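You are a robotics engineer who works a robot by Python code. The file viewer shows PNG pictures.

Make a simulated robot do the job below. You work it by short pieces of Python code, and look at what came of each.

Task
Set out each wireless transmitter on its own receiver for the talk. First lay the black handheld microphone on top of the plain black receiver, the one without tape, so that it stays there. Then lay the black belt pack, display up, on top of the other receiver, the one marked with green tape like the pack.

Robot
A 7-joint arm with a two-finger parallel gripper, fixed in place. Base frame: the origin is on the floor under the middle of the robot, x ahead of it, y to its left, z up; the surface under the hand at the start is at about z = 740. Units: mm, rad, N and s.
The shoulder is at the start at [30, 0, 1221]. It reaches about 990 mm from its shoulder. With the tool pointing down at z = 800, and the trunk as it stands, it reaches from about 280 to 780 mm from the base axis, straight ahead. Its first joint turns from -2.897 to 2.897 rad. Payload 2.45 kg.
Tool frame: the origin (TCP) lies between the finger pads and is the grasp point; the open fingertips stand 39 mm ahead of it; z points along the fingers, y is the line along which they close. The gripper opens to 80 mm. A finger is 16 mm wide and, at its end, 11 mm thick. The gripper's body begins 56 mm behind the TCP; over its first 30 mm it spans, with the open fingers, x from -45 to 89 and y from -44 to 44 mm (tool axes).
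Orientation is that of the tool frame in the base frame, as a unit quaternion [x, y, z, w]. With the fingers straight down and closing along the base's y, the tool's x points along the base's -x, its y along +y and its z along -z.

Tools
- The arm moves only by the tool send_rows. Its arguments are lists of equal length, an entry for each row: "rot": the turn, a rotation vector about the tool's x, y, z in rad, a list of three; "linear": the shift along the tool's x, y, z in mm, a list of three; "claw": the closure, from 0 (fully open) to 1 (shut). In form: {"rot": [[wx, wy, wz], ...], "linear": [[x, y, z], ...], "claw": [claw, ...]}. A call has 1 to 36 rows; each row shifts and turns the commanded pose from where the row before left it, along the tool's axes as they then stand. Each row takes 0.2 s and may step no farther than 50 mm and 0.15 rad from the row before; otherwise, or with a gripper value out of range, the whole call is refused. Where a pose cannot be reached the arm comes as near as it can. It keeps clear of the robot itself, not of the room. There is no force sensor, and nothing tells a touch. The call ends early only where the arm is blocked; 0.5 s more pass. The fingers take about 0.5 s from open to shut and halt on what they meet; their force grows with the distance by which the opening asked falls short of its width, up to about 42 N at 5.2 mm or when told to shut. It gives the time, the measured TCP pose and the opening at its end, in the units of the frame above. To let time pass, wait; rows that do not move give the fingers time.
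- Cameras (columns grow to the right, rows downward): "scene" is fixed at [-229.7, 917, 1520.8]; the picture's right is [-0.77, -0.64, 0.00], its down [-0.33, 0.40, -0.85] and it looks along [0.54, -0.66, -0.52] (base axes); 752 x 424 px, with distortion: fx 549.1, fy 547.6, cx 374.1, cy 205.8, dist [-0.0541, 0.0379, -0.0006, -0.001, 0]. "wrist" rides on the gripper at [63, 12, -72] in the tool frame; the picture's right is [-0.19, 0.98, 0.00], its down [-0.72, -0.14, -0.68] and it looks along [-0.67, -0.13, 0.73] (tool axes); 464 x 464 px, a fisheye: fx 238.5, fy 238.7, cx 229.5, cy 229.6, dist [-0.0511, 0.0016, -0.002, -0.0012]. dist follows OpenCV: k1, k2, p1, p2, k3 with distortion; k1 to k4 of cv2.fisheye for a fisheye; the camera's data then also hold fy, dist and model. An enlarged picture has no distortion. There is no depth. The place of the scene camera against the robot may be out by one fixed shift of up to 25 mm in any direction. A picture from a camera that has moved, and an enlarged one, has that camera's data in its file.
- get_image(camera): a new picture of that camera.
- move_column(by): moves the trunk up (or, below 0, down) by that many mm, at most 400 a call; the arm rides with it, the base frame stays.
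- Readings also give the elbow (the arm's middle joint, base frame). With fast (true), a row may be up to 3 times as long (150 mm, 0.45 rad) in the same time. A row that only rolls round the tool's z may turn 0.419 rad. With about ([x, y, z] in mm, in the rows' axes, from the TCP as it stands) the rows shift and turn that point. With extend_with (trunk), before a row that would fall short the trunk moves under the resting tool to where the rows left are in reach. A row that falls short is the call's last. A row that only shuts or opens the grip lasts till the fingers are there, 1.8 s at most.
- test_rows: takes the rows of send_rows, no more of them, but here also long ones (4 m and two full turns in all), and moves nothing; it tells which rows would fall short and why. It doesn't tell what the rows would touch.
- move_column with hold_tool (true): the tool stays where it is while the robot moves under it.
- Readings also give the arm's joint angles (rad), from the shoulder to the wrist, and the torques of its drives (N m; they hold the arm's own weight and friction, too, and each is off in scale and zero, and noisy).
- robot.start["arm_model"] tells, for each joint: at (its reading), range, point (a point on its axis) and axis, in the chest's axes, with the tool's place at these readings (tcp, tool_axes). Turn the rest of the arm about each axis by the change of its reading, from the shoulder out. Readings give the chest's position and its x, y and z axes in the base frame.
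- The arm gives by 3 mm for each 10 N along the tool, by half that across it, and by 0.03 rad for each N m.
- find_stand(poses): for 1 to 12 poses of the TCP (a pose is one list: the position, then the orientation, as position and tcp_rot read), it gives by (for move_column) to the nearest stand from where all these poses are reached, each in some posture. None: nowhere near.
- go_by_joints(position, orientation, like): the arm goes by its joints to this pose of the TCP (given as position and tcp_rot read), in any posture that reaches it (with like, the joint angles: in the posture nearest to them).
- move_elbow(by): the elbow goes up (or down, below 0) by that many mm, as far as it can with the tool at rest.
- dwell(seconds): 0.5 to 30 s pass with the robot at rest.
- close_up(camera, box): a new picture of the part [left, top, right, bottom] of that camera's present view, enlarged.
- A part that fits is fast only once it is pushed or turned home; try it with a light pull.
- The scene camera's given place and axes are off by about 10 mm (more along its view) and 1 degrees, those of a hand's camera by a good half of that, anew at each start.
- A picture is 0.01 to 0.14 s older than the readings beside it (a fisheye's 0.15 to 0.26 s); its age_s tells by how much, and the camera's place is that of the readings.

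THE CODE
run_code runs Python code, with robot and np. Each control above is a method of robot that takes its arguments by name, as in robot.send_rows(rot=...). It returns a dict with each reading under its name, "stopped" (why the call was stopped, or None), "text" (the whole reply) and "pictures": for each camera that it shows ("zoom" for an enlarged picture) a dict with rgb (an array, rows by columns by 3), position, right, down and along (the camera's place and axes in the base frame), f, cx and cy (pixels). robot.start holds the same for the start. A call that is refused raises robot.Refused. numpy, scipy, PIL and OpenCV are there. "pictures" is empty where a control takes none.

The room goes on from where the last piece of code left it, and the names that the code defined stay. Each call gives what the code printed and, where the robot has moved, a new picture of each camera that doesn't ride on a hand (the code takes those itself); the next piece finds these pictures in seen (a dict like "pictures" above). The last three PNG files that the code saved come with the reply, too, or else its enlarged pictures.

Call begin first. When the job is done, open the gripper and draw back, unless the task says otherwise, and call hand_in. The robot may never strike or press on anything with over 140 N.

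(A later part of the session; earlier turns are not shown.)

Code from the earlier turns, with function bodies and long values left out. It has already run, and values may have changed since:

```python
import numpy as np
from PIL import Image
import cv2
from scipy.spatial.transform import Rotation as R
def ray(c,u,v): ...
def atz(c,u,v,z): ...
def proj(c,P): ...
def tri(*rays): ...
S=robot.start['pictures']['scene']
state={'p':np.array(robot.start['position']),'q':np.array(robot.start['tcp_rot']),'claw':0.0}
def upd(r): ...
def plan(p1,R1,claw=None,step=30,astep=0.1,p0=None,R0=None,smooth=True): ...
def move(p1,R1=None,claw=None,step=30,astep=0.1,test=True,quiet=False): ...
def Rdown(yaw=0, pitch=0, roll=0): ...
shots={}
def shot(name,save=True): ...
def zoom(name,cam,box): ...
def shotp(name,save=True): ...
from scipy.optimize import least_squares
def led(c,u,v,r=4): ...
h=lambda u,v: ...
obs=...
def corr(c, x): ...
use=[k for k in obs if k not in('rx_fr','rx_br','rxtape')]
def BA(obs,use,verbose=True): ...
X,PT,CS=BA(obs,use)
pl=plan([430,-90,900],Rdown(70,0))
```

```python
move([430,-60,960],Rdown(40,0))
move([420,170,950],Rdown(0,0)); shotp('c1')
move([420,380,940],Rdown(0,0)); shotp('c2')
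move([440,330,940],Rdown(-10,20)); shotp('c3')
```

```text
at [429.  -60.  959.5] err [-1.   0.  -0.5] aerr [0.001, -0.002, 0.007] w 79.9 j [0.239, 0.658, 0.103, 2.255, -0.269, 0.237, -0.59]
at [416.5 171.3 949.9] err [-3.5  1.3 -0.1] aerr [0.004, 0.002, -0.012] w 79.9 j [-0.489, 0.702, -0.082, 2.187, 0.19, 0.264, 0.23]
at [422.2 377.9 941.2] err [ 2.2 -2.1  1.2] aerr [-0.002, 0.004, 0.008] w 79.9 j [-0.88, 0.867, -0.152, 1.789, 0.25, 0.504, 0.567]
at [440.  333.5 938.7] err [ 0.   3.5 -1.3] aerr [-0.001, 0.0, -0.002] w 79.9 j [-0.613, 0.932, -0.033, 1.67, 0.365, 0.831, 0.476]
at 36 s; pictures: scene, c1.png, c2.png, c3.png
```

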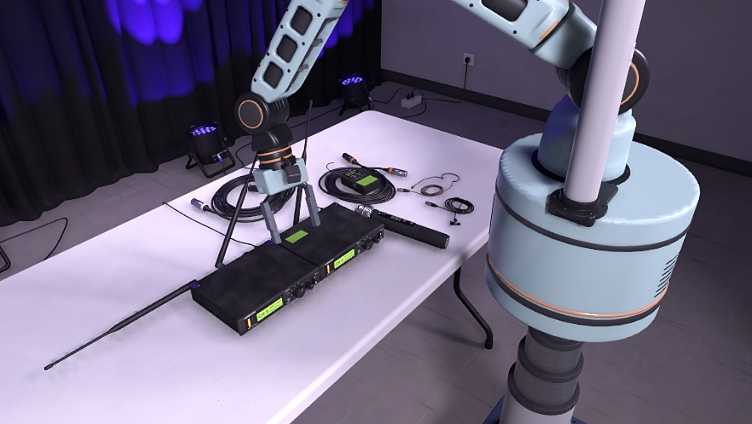

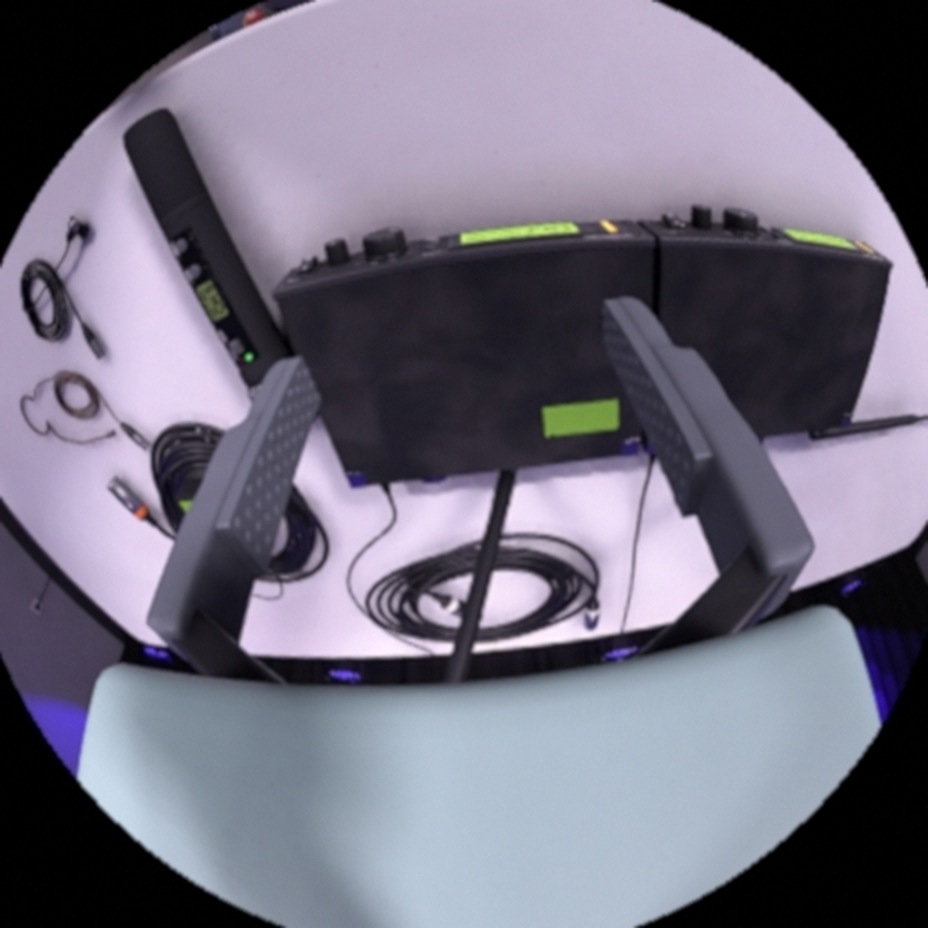

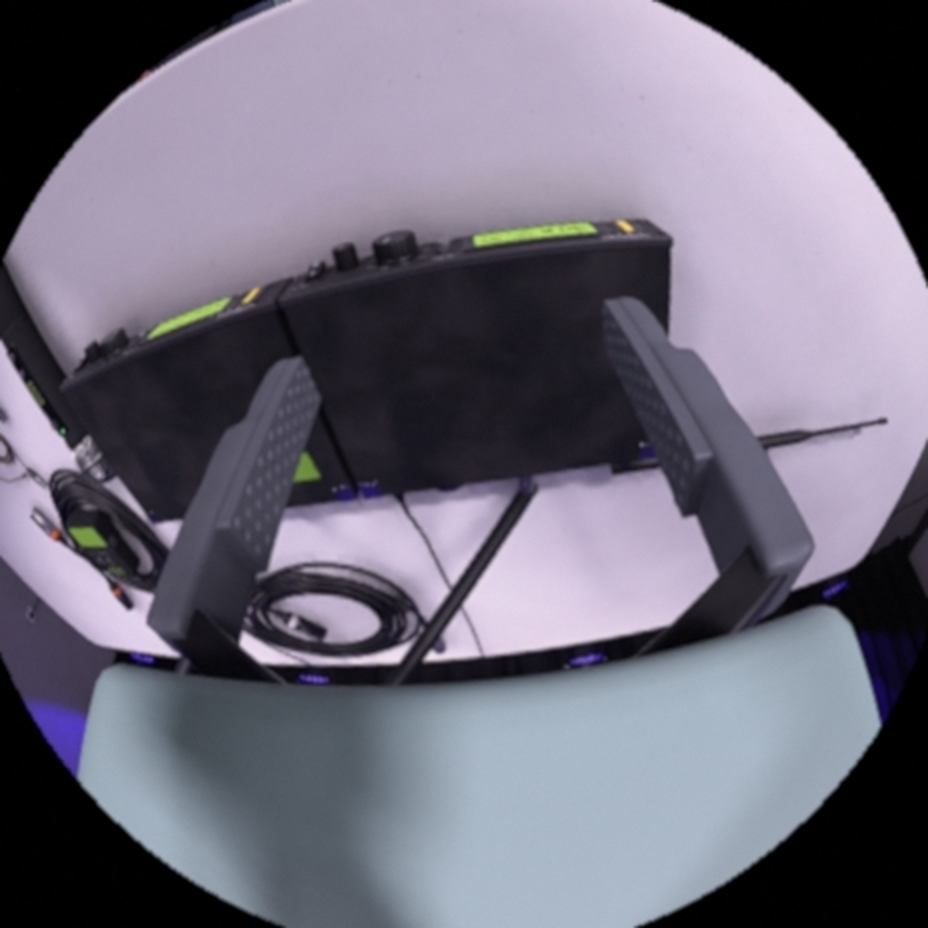

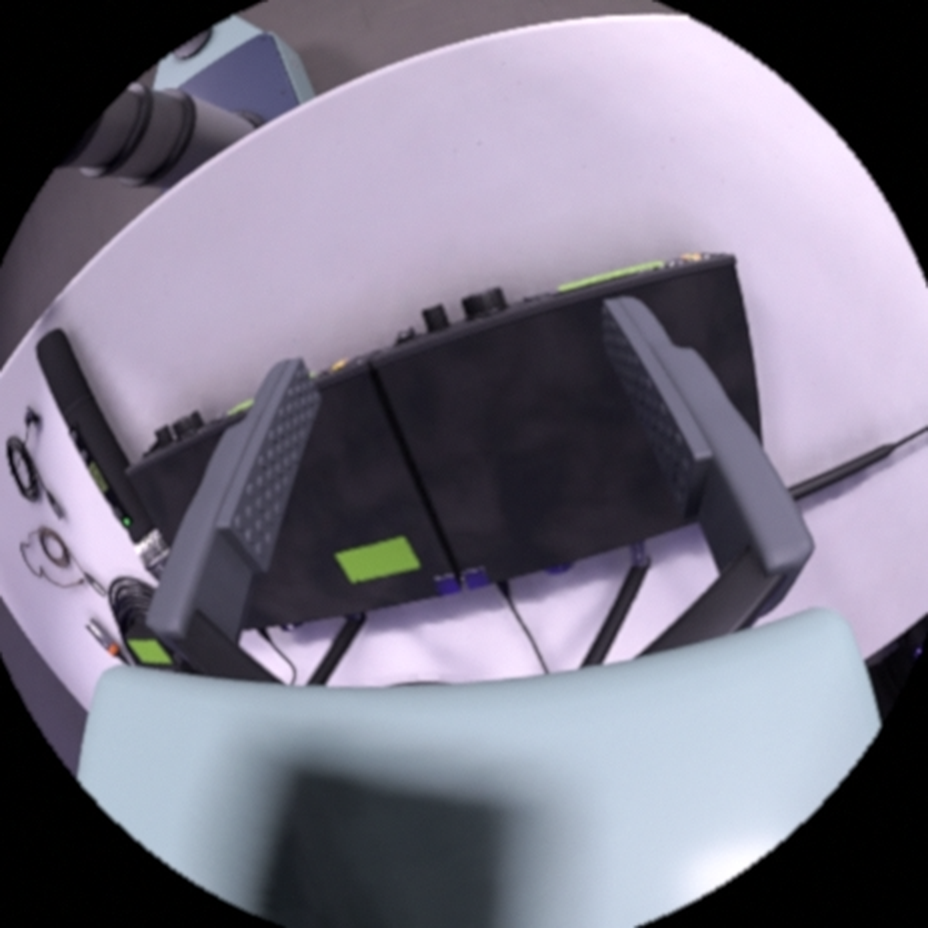

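```python
def blob(c,u,v,r=14):
    im=c['rgb'].astype(float); u0=int(round(u));v0=int(round(v))
    p=im[v0-r:v0+r+1,u0-r:u0+r+1]; g=np.clip(p[...,1]-p[...,2],0,None); g=np.clip(g/g.max()/0.8,0,1); g[g<0.2]=0
    vv,uu=np.mgrid[v0-r:v0+r+1,u0-r:u0+r+1]
    return (g*uu).sum()/g.sum(),(g*vv).sum()/g.sum()
obs['micled'].update({'b1':led(shots['b1'],*h(574,457),3),'b2':led(shots['b2'],*h(514,474),3),'c1':led(shots['c1'],*h(249,356),3),'c3':led(shots['c3'],*h(127,521),2),'b1z':led(shots['b1z'],294,348,3)})
obs['packled']['b2']=led(shots['b2'],*h(129,444),2)
obs['miccenterdisp'].update({'b1':h(544,379),'b2':h(577,428),'c1':h(212,301)})
obs['pt1'].update({'b1':h(365,657),'b2':h(183,376)})
obs['pt2'].update({'b1':h(443,658)})
obs['pt4'].update({'b2':h(153,402)})
obs['orange1'].update({'b2':h(45,406)})
obs['orange2'].update({'b2':h(87,287),'b1':h(277,669),'c1':h(141,512)})
obs['earmic'].update({'b2':h(211,197)})
obs['rxtape']={'a2':h(848,304),'a4':h(683,533),'b1':h(842,535),'b2':h(523,641),'c1':h(581,418),'c3':h(378,559)}
obs['rt1']={'a1':h(728,339),'a2':h(869,291),'b1':h(865,513),'c1':h(618,399),'c3':h(405,536),'b2':h(545,649)}
obs['rt2']={'a1':h(727,364),'a2':h(866,319),'b1':h(863,545),'c1':h(619,429),'c3':h(420,567),'c2':h(320,479),'b2':h(523,656)}
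obs['rt3']={'a2':h(830,289),'b1':h(820,526),'c1':h(542,407),'c3':h(334,553),'b2':h(525,627)}
obs['rt4']={'a2':h(827,318),'b1':h(817,559),'c1':h(546,438),'c3':h(352,583),'b2':h(502,634)}
obs['rx_fl']={'a0':h(606,249),'a1':h(903,248),'c1':h(892,264),'c2':h(672,240),'c3':h(735,257)}
obs['rx_fr']={'a1':h(486,227),'a2':h(637,118),'a5':h(309,148),'a0':h(148,350),'c1':h(275,294),'c2':h(61,386),'c3':h(126,470)}
obs['rx_fm']={'a0':h(341,289),'a1':h(759,222),'c1':h(657,236),'c2':h(277,305),'c3':h(372,363),'b1':h(888,358)}
obs['rx_br']={'a1':h(517,412),'a5':h(569,225),'c1':h(351,487),'b1':h(633,635),'a3':h(745,201)}
obs['rx_bm']={'a0':h(387,436),'c2':h(359,498),'c3':h(463,591)}
obs['rx_bl']={'a0':h(607,406),'c1':h(851,423)}
use=list(obs)
X,PT,CS=BA(obs,use)
```

```text
mount [0.0031, 0.0086, 0.0087, 0.2968, 2.069, -0.9412] sd [0.0028, 0.0029, 0.0024, 1.0589, 1.7263, 1.911] rms 0.8019320359929707
micled [465.1  29.8 783.4] [0.8 0.9 2.5]
packled [ 670.8 -117.   772.9] [1.4 0.9 2.9]
pt1 [ 590.3 -122.3  770.5] [1.1 1.  2.9]
pt2 [594.1 -66.9 771.4] [1.1 0.9 2.9]
pt3 [625.3 -67.8 772.6] [1.3 1.  3.1]
pt4 [ 620.4 -123.4  773.9] [1.4 1.  3.1]
orange1 [ 743.2 -192.4  754.7] [2.7 1.5 3.5]
rxtape [552.4 227.3 783.3] [1.2 1.3 2.7]
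rx_fr [429.5  58.5 777.6] [1.  1.3 2.9]
rx_br [587.4  58.4 782.9] [1.2 1.1 2.9]
miccenterdisp [422.2  20.1 782. ] [1.  1.  2.7]
orange2 [ 614.6 -212.5  754.7] [1.6 1.7 3.5]
earmic [ 517.7 -186.2  742.8] [1.1 1.2 3.3]
white [826.7  92.5 752.5] [6.4 2.1 5.4]
rt1 [540.5 252.  784.2] [1.3 1.3 2.7]
rt2 [564.4 252.6 786.1] [1.3 1.2 2.7]
rt3 [539.  201.5 784. ] [1.2 1.3 2.7]
rt4 [563.6 202.3 784.9] [1.3 1.3 2.7]
rx_fl [440.  491.1 782.8] [1.7 2.3 3.7]
rx_fm [434.2 277.1 782.6] [1.4 1.2 2.7]
rx_bm [598.1 268.2 775.2] [7.1 3.5 8.6]
rx_bl [592.  484.1 787.1] [3.5 2.8 4.4]
at 36 s; pictures: none, as the robot has not moved
```

```python
def C(n): return CS[n] if n in CS else corr(shots[n],X)
def rect(c,z,x0,x1,y0,y1,s=3):
    xs=np.arange(x1,x0,-1/s); ys=np.arange(y1,y0,-1/s)
    XX,YY=np.meshgrid(xs,ys,indexing='ij')
    P=np.stack([XX,YY,np.full_like(XX,z)],-1)
    uv=projN(c,P)
    im=cv2.remap(c['rgb'],uv[...,0].astype('f4'),uv[...,1].astype('f4'),cv2.INTER_CUBIC)
    im=(255*(im/255.)**0.7).astype('u1').copy()
    for x in range(int(np.ceil(x0/20)*20),int(x1),20):
        r=int((x1-x)*s); cv2.line(im,(0,r),(8,r),(255,0,0),1); cv2.putText(im,str(x),(10,r+4),0,0.35,(255,0,0),1)
        for y in range(int(np.ceil(y0/20)*20),int(y1),20): cv2.circle(im,(int((y1-y)*s),r),1,(255,255,0),-1)
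    for y in range(int(np.ceil(y0/20)*20),int(y1),20):
        q=int((y1-y)*s); cv2.line(im,(q,0),(q,8),(255,0,0),1); cv2.putText(im,str(y),(q-12,20),0,0.35,(255,0,0),1)
    return im
def projN(c,P):
    P=P-c['position']; x,y,z=P@c['right'],P@c['down'],P@c['along']
    fy=c.get('fy',c['f']); m=c.get('model')
    if m=='fisheye':
        r=np.hypot(x,y)+1e-9; t=np.arctan2(r,z); k=c['dist']
        td=t*(1+k[0]*t**2+k[1]*t**4+k[2]*t**6+k[3]*t**8)
        return np.stack([c['cx']+c['f']*td*x/r,c['cy']+fy*td*y/r],-1)
    x=x/z;y=y/z
    if m=='radial':
        k=c['dist']; r2=x*x+y*y; s=1+k[0]*r2+k[1]*r2**2+k[4]*r2**3
        x,y=x*s+2*k[2]*x*y+k[3]*(r2+2*x*x), y*s+k[2]*(r2+2*y*y)+2*k[3]*x*y
    return np.stack([c['cx']+c['f']*x,c['cy']+fy*y],-1)
ims=[rect(C(n),762,260,570,-60,80,3) for n in ['b1z','a1z','b2']]
Image.fromarray(np.hstack(ims)).save('r1.png')
ims=[rect(C(n),762,260,570,-60,80,3) for n in ['b0','a5','c1']]
Image.fromarray(np.hstack(ims)).save('r2.png')
```

```text
at 36 s; pictures: r1.png, r2.png
```

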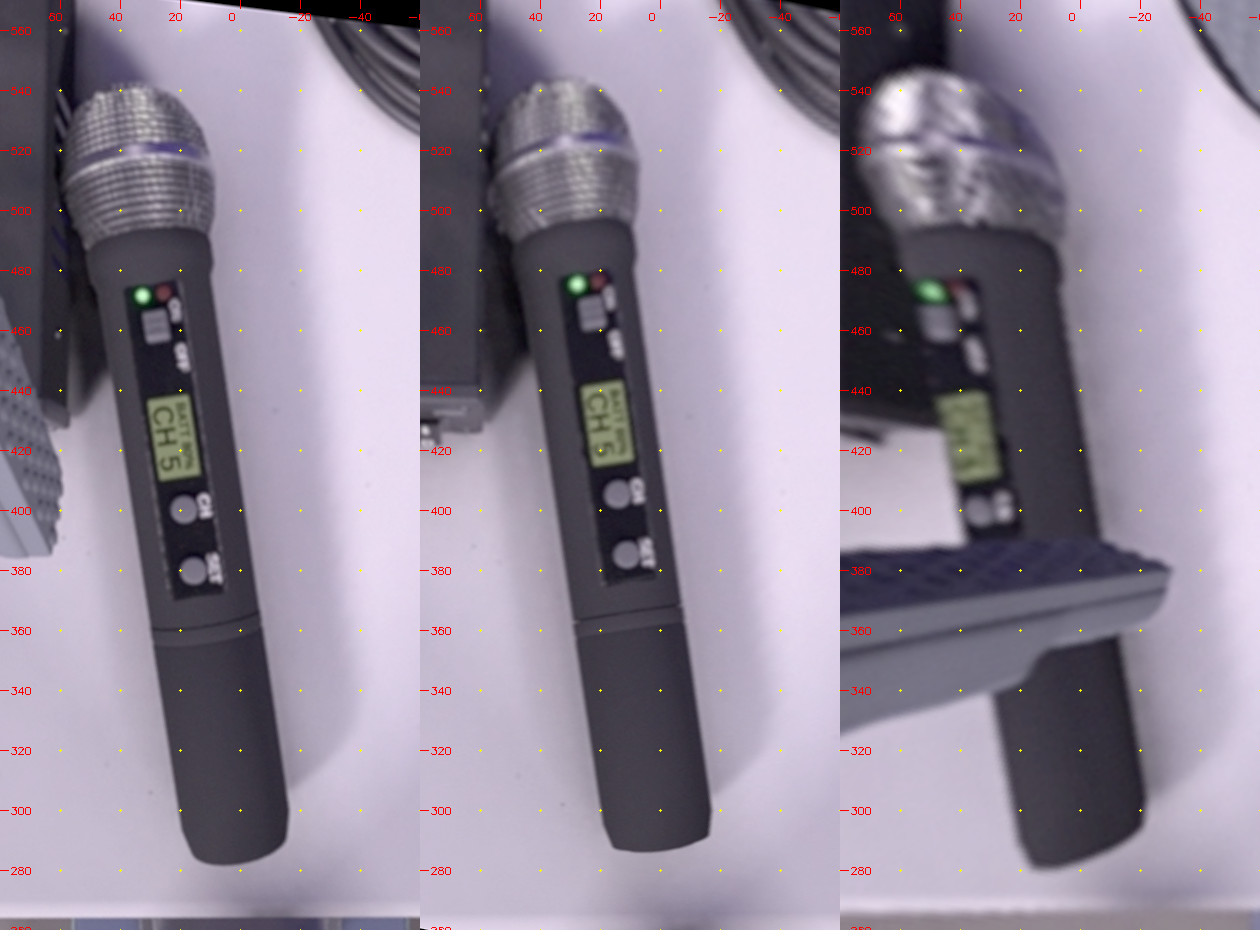

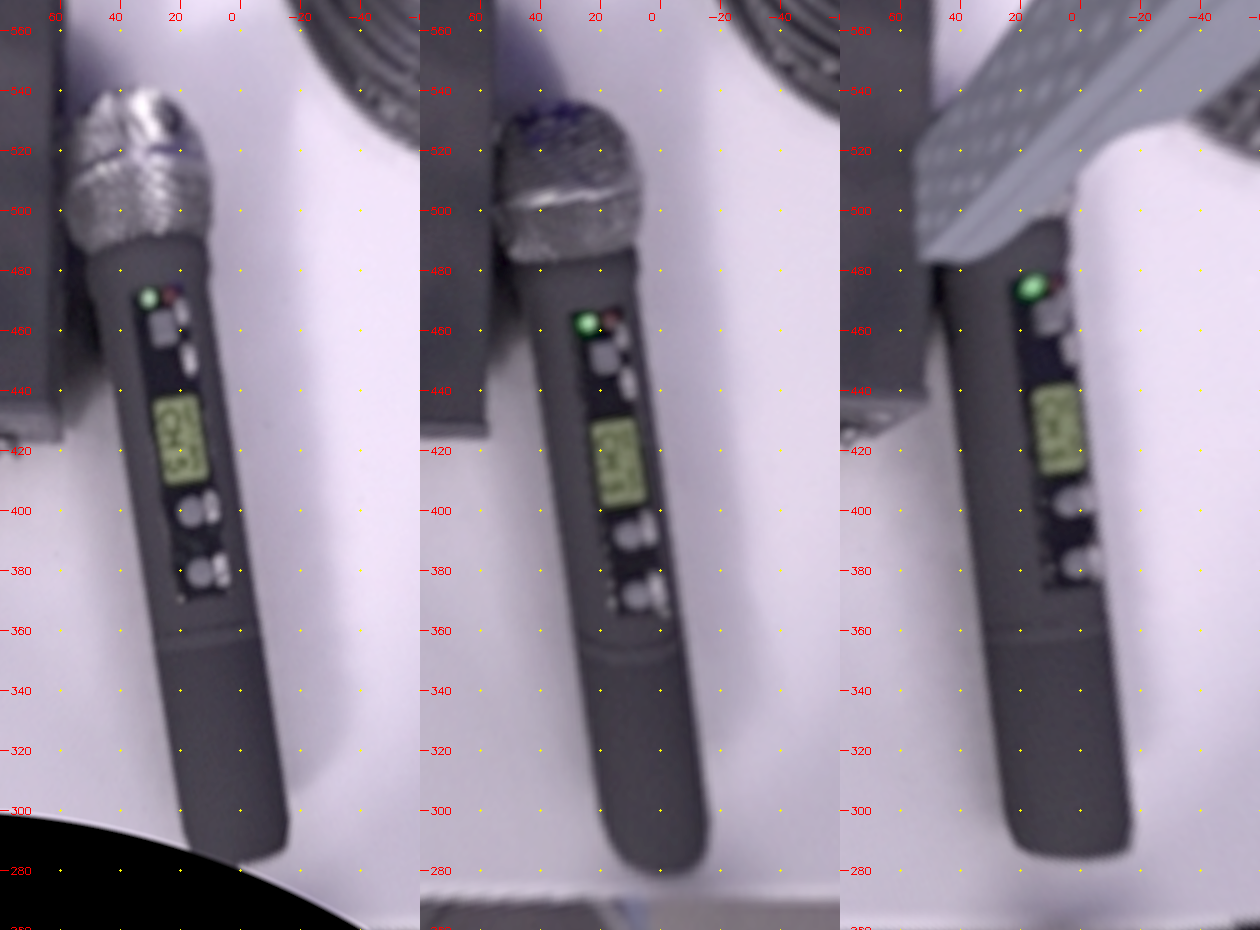

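```python
move([400,330,950],Rdown(-40,0))
def grip(cl,n=1):
    state['claw']=cl
    r=robot.send_rows(rot=[[0,0,0]]*n,linear=[[0,0,0]]*n,claw=[cl]*n); upd(r); print('claw',cl,'width',r['gripper_width'],state['p'],r['stopped']); return r
Sc=seen['scene'] if 'scene' in seen else S
u,v=proj(S,state['p'])
outs=[];outw=[]
for cl in (0,0.25,0.55,1.0):
    grip(cl,2)
    c=robot.close_up(camera='scene',box=[int(u-50),int(v-55),int(u+50),int(v+45)])['pictures']['zoom']; shots['g%d'%(cl*100)]=c
    outs.append(c['rgb']); outw.append(shotp('gw%d'%(cl*100),False)['rgb'])
print(outs[0].shape)
Image.fromarray(np.vstack([np.hstack(outs[:2]),np.hstack(outs[2:])])).save('g.png')
Image.fromarray(np.vstack([np.hstack(outw[:2]),np.hstack(outw[2:])])).resize((1392,1392),Image.LANCZOS).save('gw.png')
grip(0,2)
```

```text
at [399.4 328.7 951.2] err [-0.6 -1.3  1.2] aerr [-0.004, -0.005, -0.0] w 79.9 j [-0.956, 0.792, -0.279, 1.972, 0.475, 0.435, 1.018]
claw 0 width 79.9 [399.9 328.2 951.5] None
claw 0.25 width 59.5 [399.7 329.  952.6] None
claw 0.55 width 35.6 [399.6 327.9 951.2] None
claw 1.0 width 0.0 [399.1 327.4 950.7] None
(421, 752, 3)
claw 0 width 79.6 [400.2 328.1 950.1] None
at 44 s; pictures: scene, g.png, gw.png
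```

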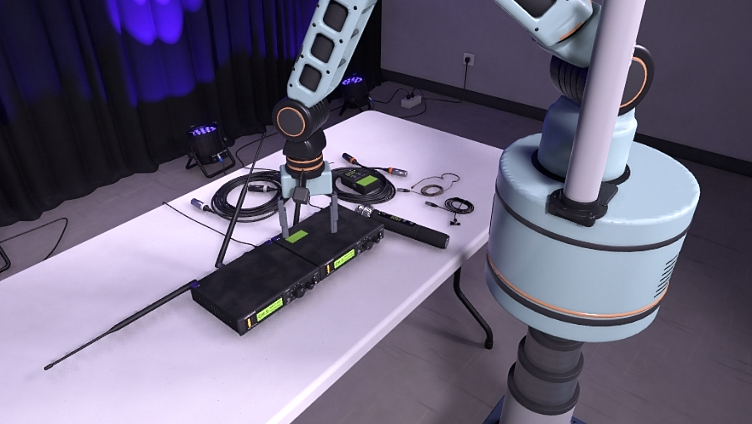

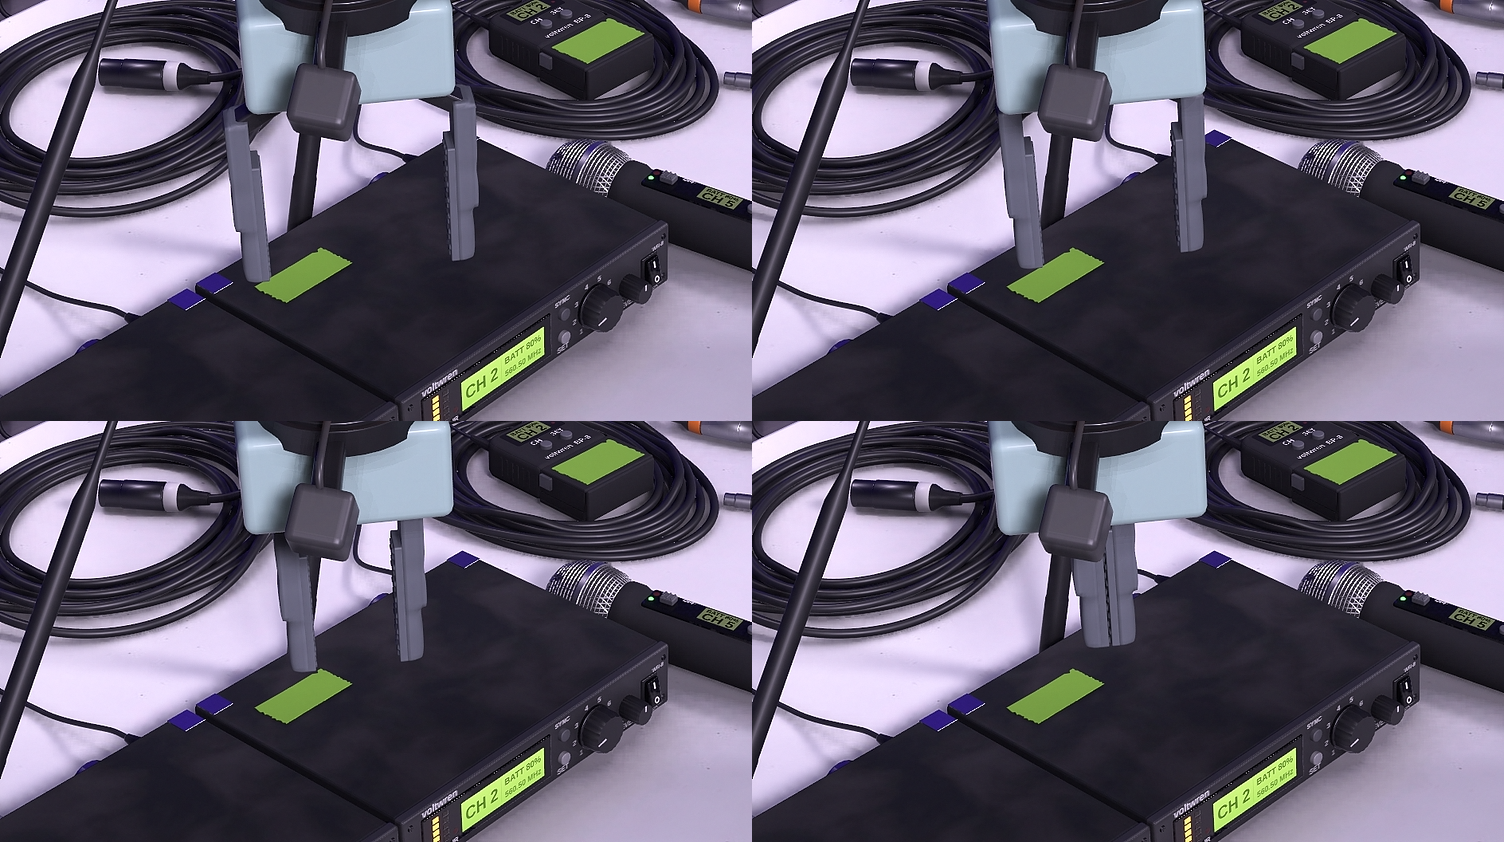

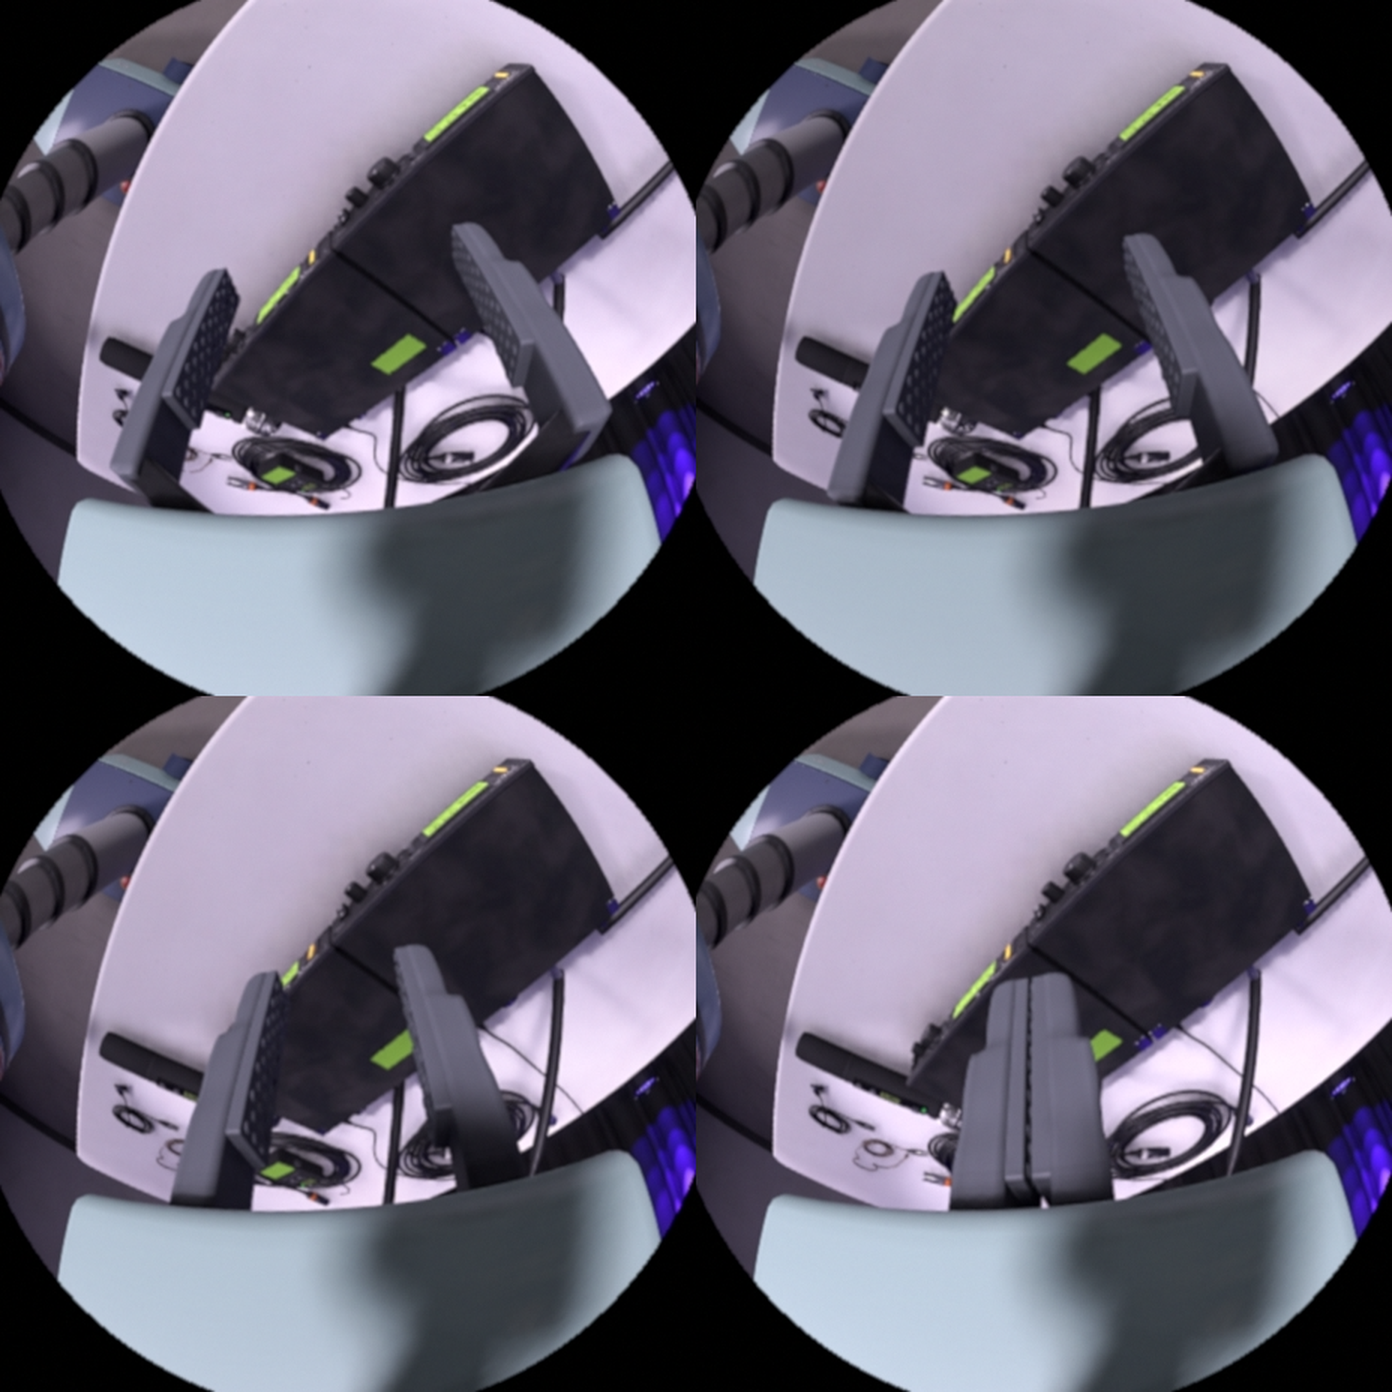

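```python
Rt=Rdown(-40,0); pt=np.array([399.7,328.3,951.2])
g=shots['g0']
def tipz(c,uv,w,sgn):
    f=lambda x:proj(c,pt+Rt.apply([8,sgn*(w/2+3),x[0]]))[1]-uv[1]
    z=least_squares(lambda x:[f(x)],[30.]).x[0]
    return round(z,1),proj(c,pt+Rt.apply([8,sgn*(w/2+3),z]))-uv
for n,w_,a,b in [('g0',80,(262,282),(459,260)),('g25',59.5,(1035-752,268),(1187-752,251)),('g55',35.6,(309,671-421),(407,661-421)),('g100',0,(1105-752,647-421),(1120-752,645-421))]:
    print(w_,tipz(shots[n],np.array(a),w_,1),tipz(shots[n],np.array(b),w_,-1))
# wrist view: project predicted tips
ims=[]
for n,w_,z in [('gw0',80,39),('gw25',59.5,33.5),('gw55',35.6,26),('gw100',0,15)]:
    c=corr(shots[n],X); im=cv2.resize(c['rgb'],None,fx=4,fy=4,interpolation=cv2.INTER_CUBIC)
    for sg in(1,-1):
        for x in (8,-8):
            for dy in (0,11):
                p=proj(c,pt+Rt.apply([x,sg*(w_/2+dy),z])); cv2.circle(im,(int(p[0]*4+1.5),int(p[1]*4+1.5)),3,(255,0,0),-1)
    ims.append(im[540:900,450:1400])
Image.fromarray(np.vstack(ims)).save('t.png')
```

```text
80 (np.float64(15.4), array([21.8,  0. ])) (np.float64(14.4), array([17.,  0.]))
59.5 (np.float64(9.2), array([22.9, -0. ])) (np.float64(8.2), array([17.8,  0. ]))
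35.6 (np.float64(1.0), array([22.7,  0. ])) (np.float64(0.8), array([18.4,  0. ]))
0 (np.float64(-9.5), array([17.6,  0. ])) (np.float64(-9.9), array([16.1, -0. ]))
at 44 s; pictures: t.png
```

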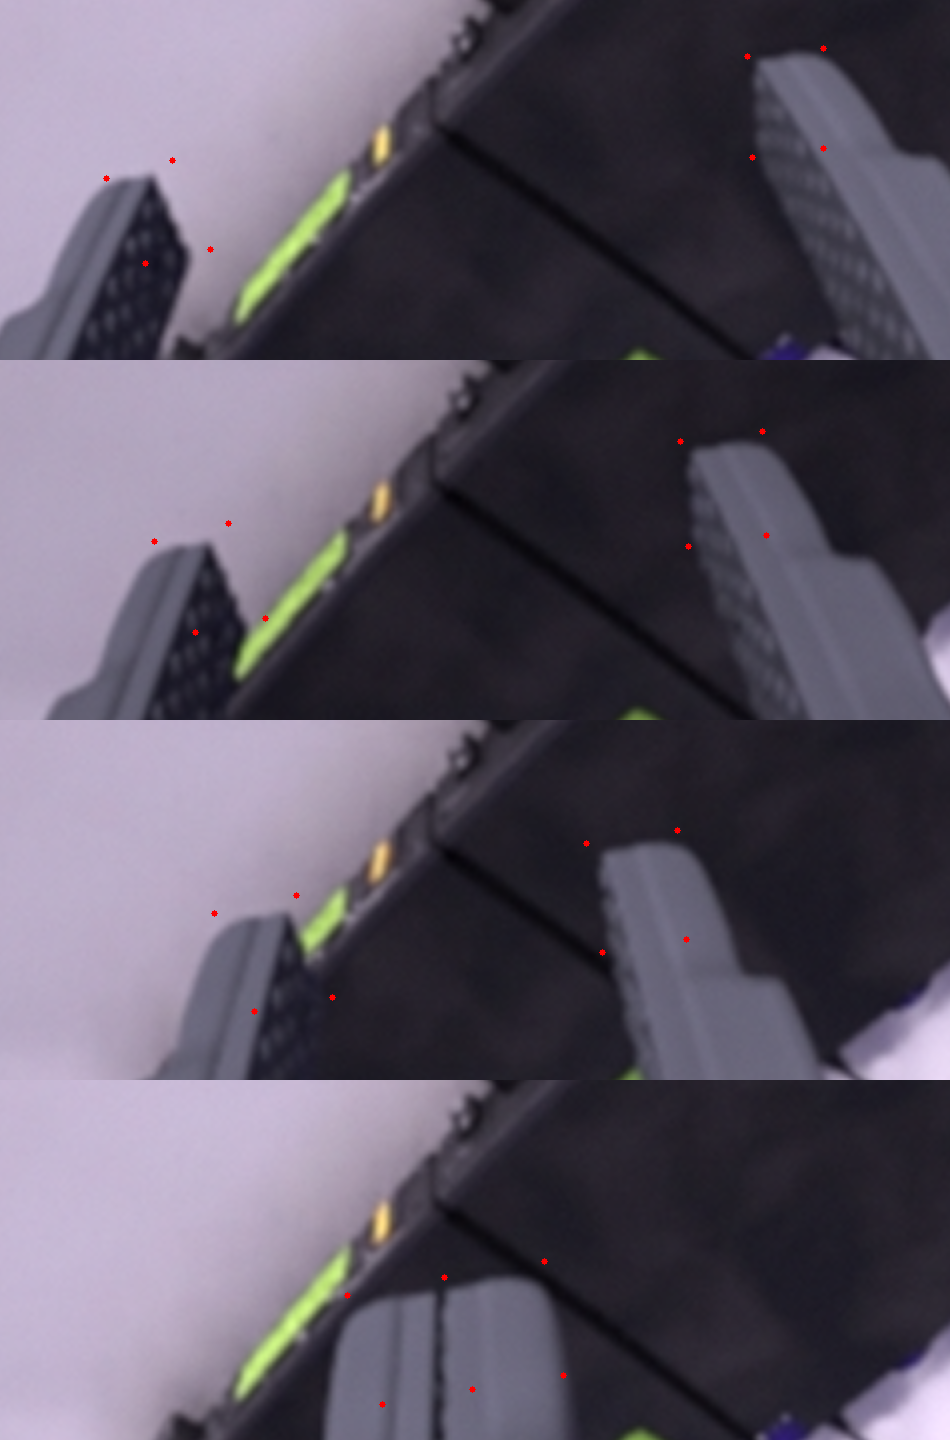

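```python
def claw_for(w): return float(np.clip(1-w/79.7,0,1))
def where(n=1):
    c=robot.get_image(camera='wrist')['pictures']['wrist']
    Rm=R.from_quat(state['q']); return c['position']-Rm.apply([63,12,-72])
move([413,18.5,950],Rdown(8.1),claw=claw_for(54))
move([413,18.5,850],Rdown(8.1))
print(where())
shotp('d1')
def overlay(c,Ps,name,s=2,col=(255,0,0)):
    im=cv2.resize(c['rgb'],None,fx=s,fy=s,interpolation=cv2.INTER_CUBIC)
    for P in Ps:
        p=proj(c,P); cv2.circle(im,(int((p[0]+.5)*s),int((p[1]+.5)*s)),2,col,-1)
    Image.fromarray(im).save(name+'.png')
Rg=Rdown(8.1); pg=np.array([413,18.5,776.5])
Ps=[pg+Rg.apply([x,sg*y,31]) for x in(8,-8) for y in(27,38) for sg in(1,-1)]+[PT['micled'],PT['miccenterdisp']]
overlay(corr(shots['d1'],X),Ps,'d1')
Image.fromarray(rect(corr(shots['d1'],X),762,300,570,-60,100,3)).save('r1.png')
```

```text
at [414.   17.1 948.2] err [ 1.  -1.4 -1.8] aerr [-0.006, -0.002, -0.001] w 54.4 j [-0.03, 0.663, 0.017, 2.307, -0.035, 0.169, -0.065]
at [413.4  20.  850.4] err [0.4 1.5 0.4] aerr [0.002, 0.006, -0.001] w 54.4 j [-0.054, 0.934, -0.002, 2.22, -0.033, -0.007, -0.056]
[412.   19.8 851.1]
at 50 s; pictures: scene, d1.png, r1.png
```

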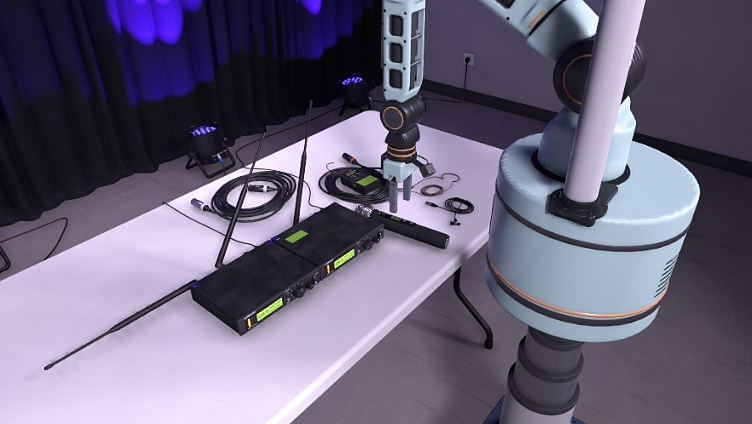

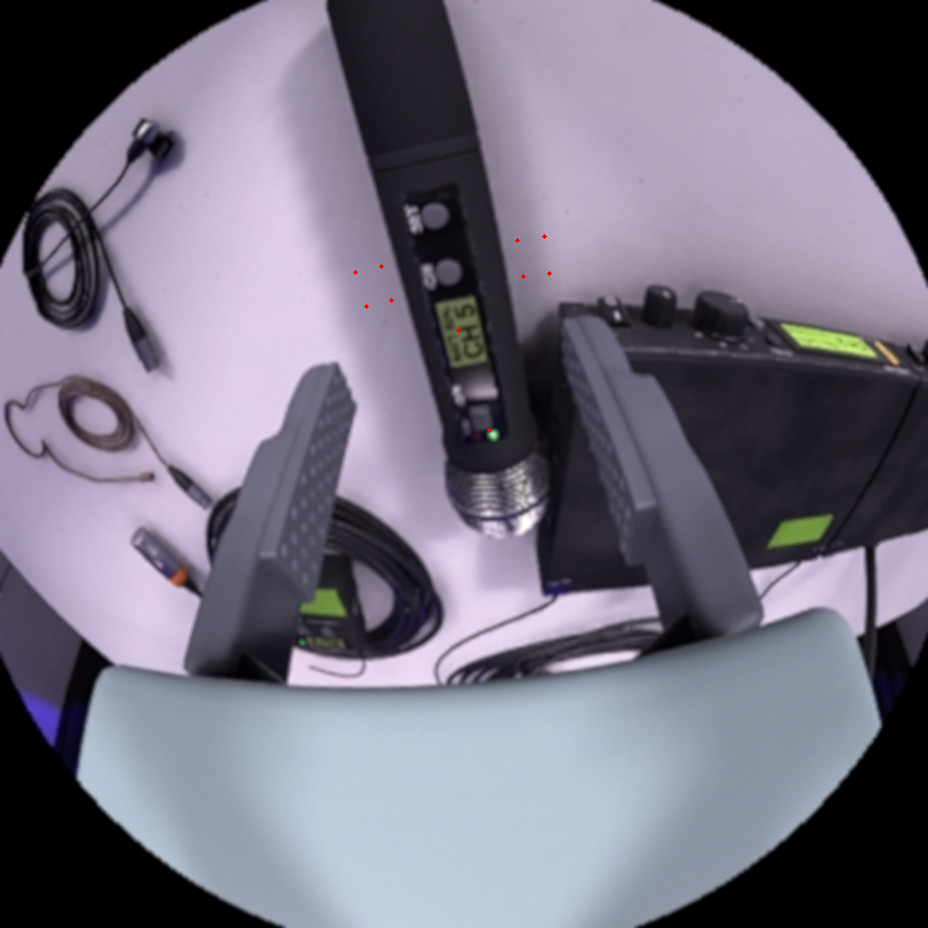

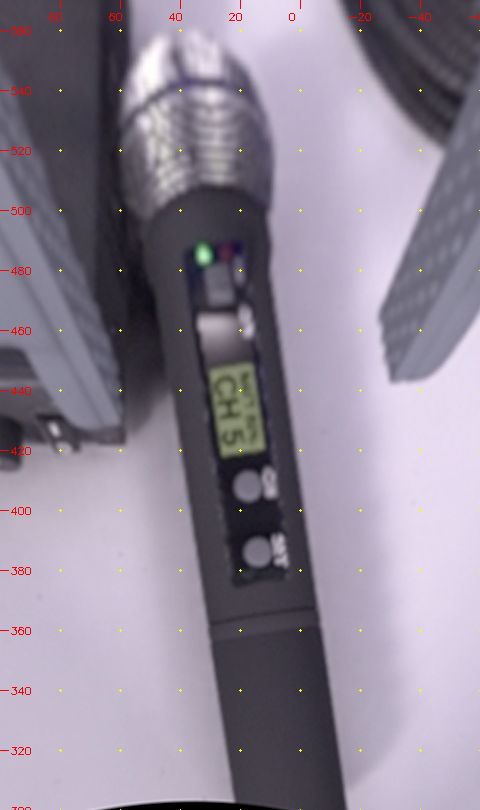

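```python
# from here on keep my own record of the commanded pose, so that reading noise does not enter
cmd={'p':np.array([412.7,19.6,850.6]),'R':Rdown(8.1)}
def go(p1,R1=None,claw=None,step=30,astep=0.1,test=False):
    R1=cmd['R'] if R1 is None else R1
    pl=plan(p1,R1,claw,step,astep,p0=cmd['p'],R0=cmd['R'])
    if test:
        print(robot.test_rows(**{k:v[:36] for k,v in pl.items()})['text']); return
    if claw is not None: state['claw']=claw
    n=len(pl['rot'])
    for i in range(0,n,36):
        r=upd(robot.send_rows(**{k:v[i:i+36] for k,v in pl.items()}))
        if r['stopped']: print('STOPPED',r['stopped'],r['text']);break
    cmd['p']=np.array(p1,float);cmd['R']=R1
    print('at',state['p'],'err',state['p']-cmd['p'],'aerr',np.round((R1.inv()*R.from_quat(state['q'])).as_rotvec(),3).tolist(),'w',r['gripper_width'],'j',r['joint angles'],'tq',r['joint torques'])
    return r
go([413,18.7,776.5],test=True)
go([413,18.7,805],step=15)
shotp('d2')
zoom('s1','scene',[340,170,460,260])
```

```text
every row is in reach
at [415.3  18.2 807.2] err [ 2.3 -0.5  2.2] aerr [0.002, 0.006, -0.001] w 54.4 j [-0.054, 1.052, -0.003, 2.159, -0.035, -0.066, -0.056] tq [-1.09, -23.73, 0.77, 1.65, -0.16, -0.38, 0.17]
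at 52 s; pictures: scene, d2.png, s1.png
```

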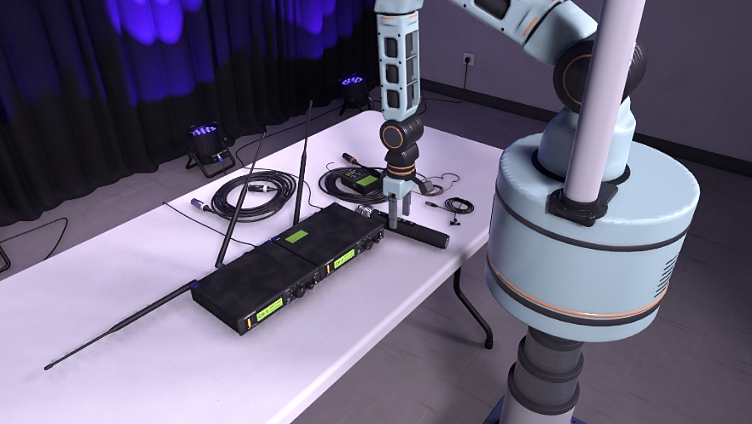

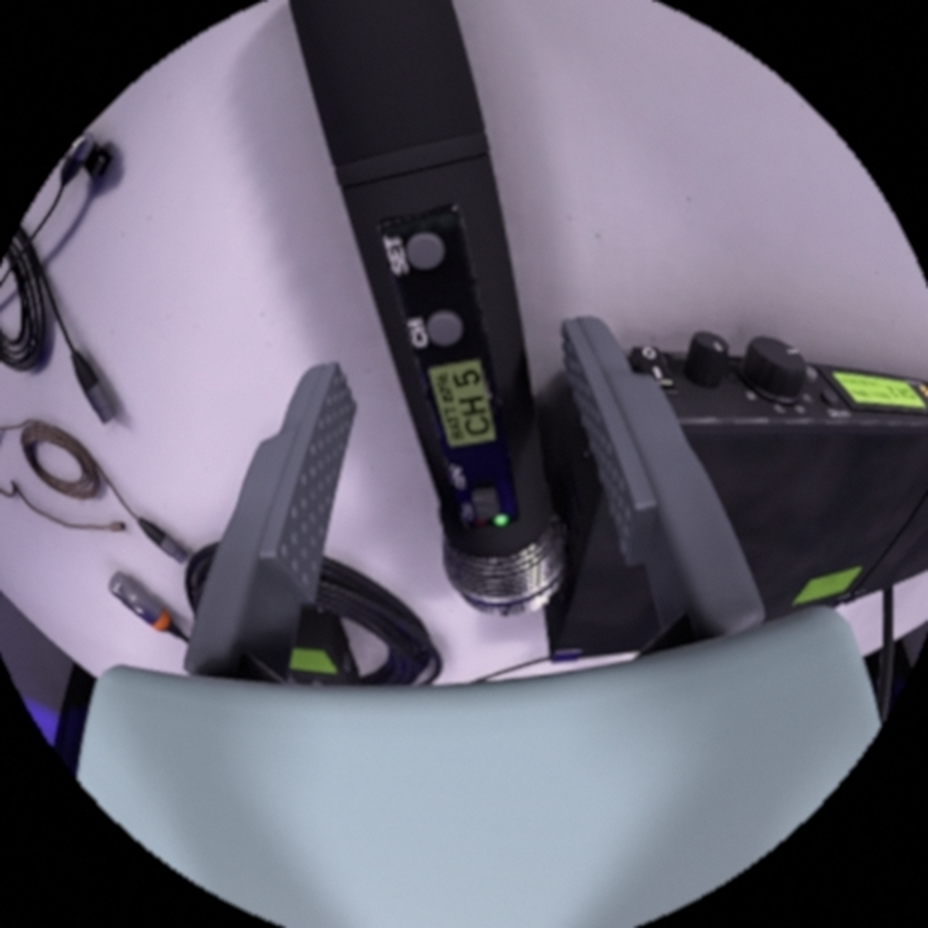

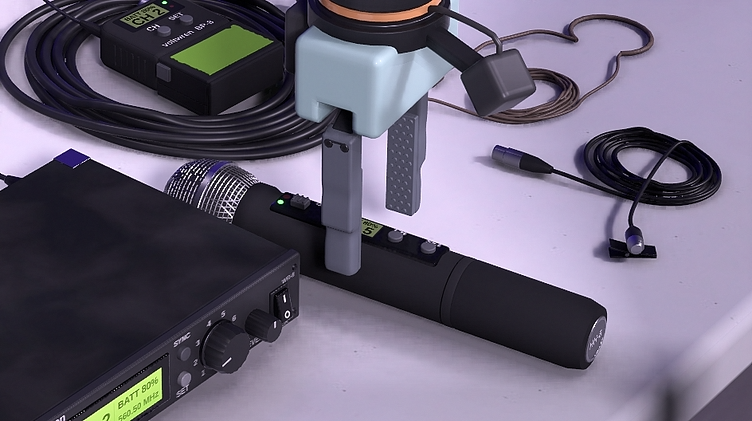

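```python
obs['micled'].update({'d1':led(shots['d1'],*h(493,434),3),'d2':led(shots['d2'],*h(501,520),3)})
obs['miccenterdisp'].update({'d1':h(460,332),'d2':h(464,404)})
obs['packled']['d1']=led(shots['d1'],*h(303,641),2)
obs['orange2'].update({'d1':h(178,577),'d2':h(160,621)})
obs['earmic'].update({'d1':h(148,477),'d2':h(119,526)})
obs['rt1']['d1']=h(833,515);obs['rt3']['d1']=h(778,520);obs['rt4']['d1']=h(767,548);obs['rt1']['d2']=h(861,567);obs['rt4']['d2']=h(793,604)
obs['setbtn']={'d1':h(435,215),'d2':h(426,251),'b1z':(254,228),'a1z':(241,279),'a2':h(561,41)}
obs['chbtn']={'d1':h(448,272),'d2':h(445,328),'b1z':(263,257),'a1z':(252,305),'a2':h(573,72)}
X,PT,CS=BA(obs,list(obs))
```

```text
mount [0.0023, 0.0079, 0.0089, 0.2595, 2.3775, -1.0803] sd [0.0026, 0.0026, 0.0023, 1.0084, 1.7439, 1.8732] rms 0.7765732002139694
micled [465.5  29.5 785.1] [0.8 0.9 2.4]
packled [ 670.6 -116.8  774.2] [1.2 0.9 2.7]
pt1 [ 590.3 -122.1  771.7] [1.1 1.  2.8]
pt2 [594.1 -66.8 772.7] [1.1 0.9 2.8]
pt3 [625.2 -67.8 773.9] [1.3 0.9 3. ]
pt4 [ 620.3 -123.2  775.2] [1.3 1.  2.9]
orange1 [ 742.7 -192.1  756.1] [2.6 1.5 3.4]
rxtape [552.6 226.8 784.3] [1.2 1.2 2.6]
rx_fr [429.8  58.4 778.7] [1.  1.3 2.8]
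rx_br [587.4  58.2 784. ] [1.2 1.  2.8]
miccenterdisp [422.4  20.  782.7] [0.9 0.9 2.5]
orange2 [ 614.9 -212.5  755. ] [1.5 1.5 3. ]
earmic [ 517.7 -186.   743.7] [1.1 1.2 2.8]
white [825.9  92.1 754.1] [6.7 2.  5.4]
rt1 [540.7 251.5 785.1] [1.2 1.2 2.6]
rt2 [564.7 252.1 787. ] [1.3 1.2 2.6]
rt3 [539.5 201.  784.4] [1.2 1.3 2.6]
rt4 [563.5 202.2 785.8] [1.2 1.2 2.6]
rx_fl [440.4 490.5 783.4] [1.7 2.3 3.6]
rx_fm [434.6 276.6 783.3] [1.4 1.2 2.7]
rx_bm [598.7 267.5 775.7] [7.1 3.5 8.6]
rx_bl [592.4 483.5 787.6] [3.4 2.7 4.3]
setbtn [381.6  14.2 781.5] [1.1 0.9 3. ]
chbtn [401.2  17.  781. ] [1.1 0.9 2.8]
at 52 s; pictures: none, as the robot has not moved
```

```python
go([412.5,18.7,776],step=10)
shotp('d3')
zoom('s1','scene',[340,170,460,260])
```

```text
at [410.7  18.3 777.6] err [-1.8 -0.4  1.6] aerr [0.002, 0.006, -0.001] w 54.4 j [-0.054, 1.131, -0.005, 2.121, -0.035, -0.103, -0.056] tq [-1.44, -24.58, 0.44, 1.49, -0.18, -0.28, 0.27]
at 54 s; pictures: scene, d3.png, s1.png
```

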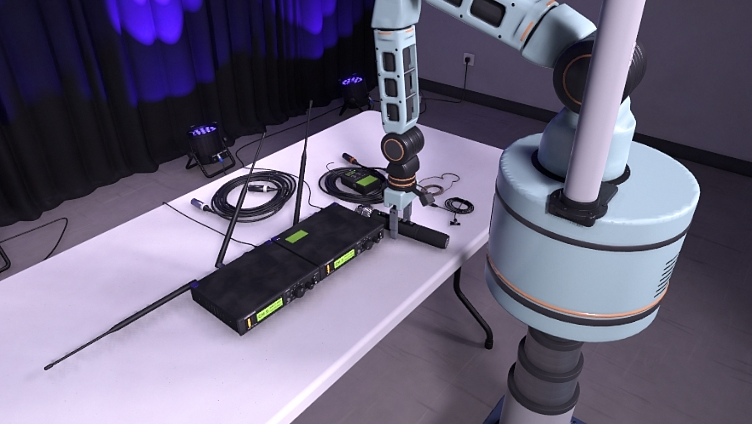

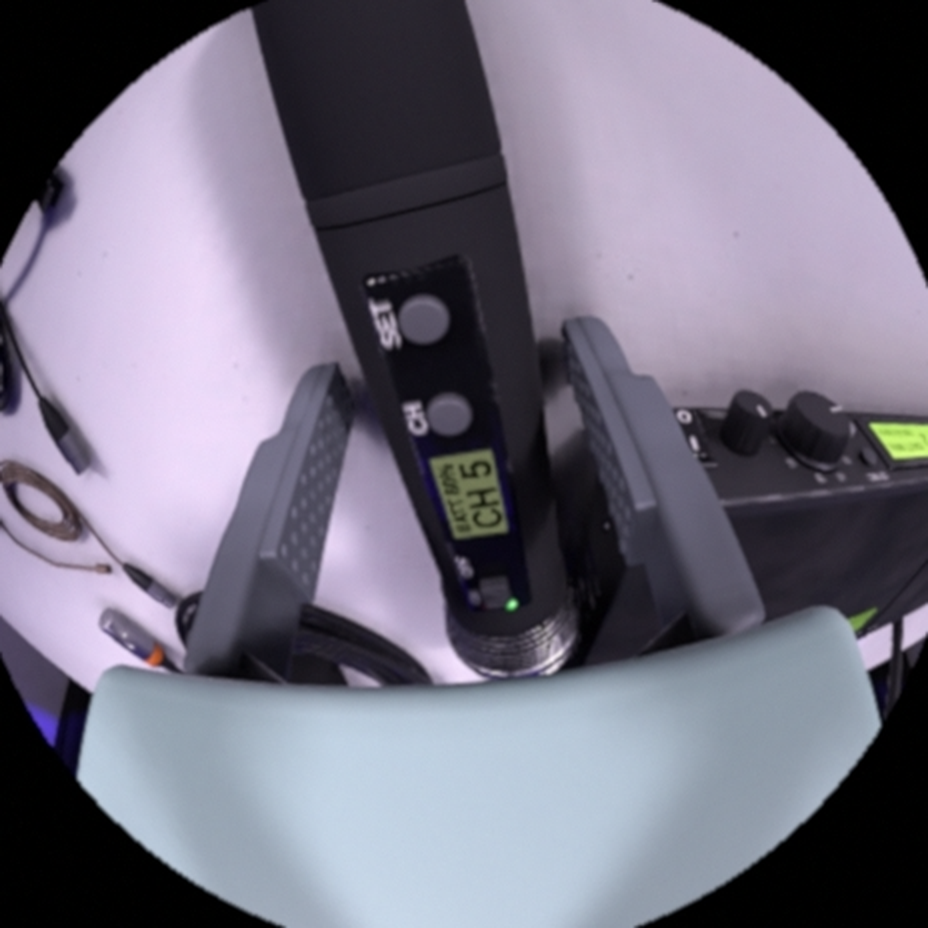

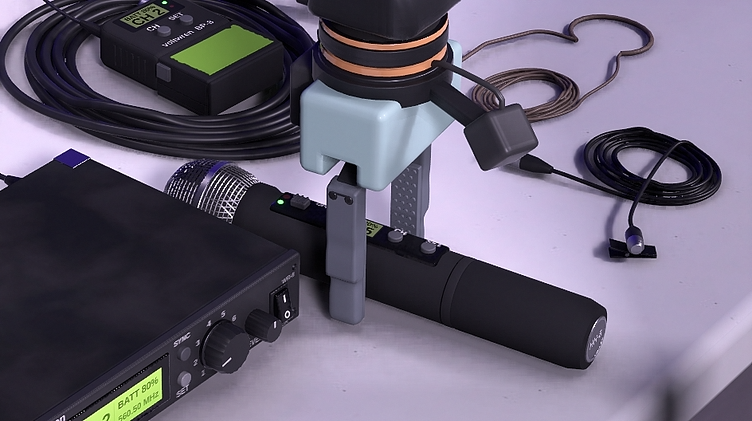

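```python
def gripw(ws):
    cl=[claw_for(x) for x in ws]; state['claw']=cl[-1]; n=len(cl)
    r=robot.send_rows(rot=[[0,0,0]]*n,linear=[[0,0,0]]*n,claw=cl); upd(r); print('asked',ws[-1],'width',r['gripper_width'],state['p'],r['stopped'],r['joint torques']); return r
gripw([48,43,39,35,31,26,26])
shotp('d4',False)
go([412.5,17.7,791],step=5)
shotp('d5')
zoom('s1','scene',[340,170,460,260])
```

```text
asked 26 width 37.0 [411.1  18.6 777.5] None [-1.42, -24.46, 0.95, 1.63, -0.11, -0.45, 0.34]
at [411.2  17.  791.6] err [-1.3 -0.7  0.6] aerr [0.006, 0.004, -0.003] w 37.0 j [-0.061, 1.091, -0.012, 2.145, -0.033, -0.091, -0.056] tq [-2.25, -26.0, 1.14, 1.16, -0.07, -0.27, 0.35]
at 58 s; pictures: scene, d5.png, s1.png
```

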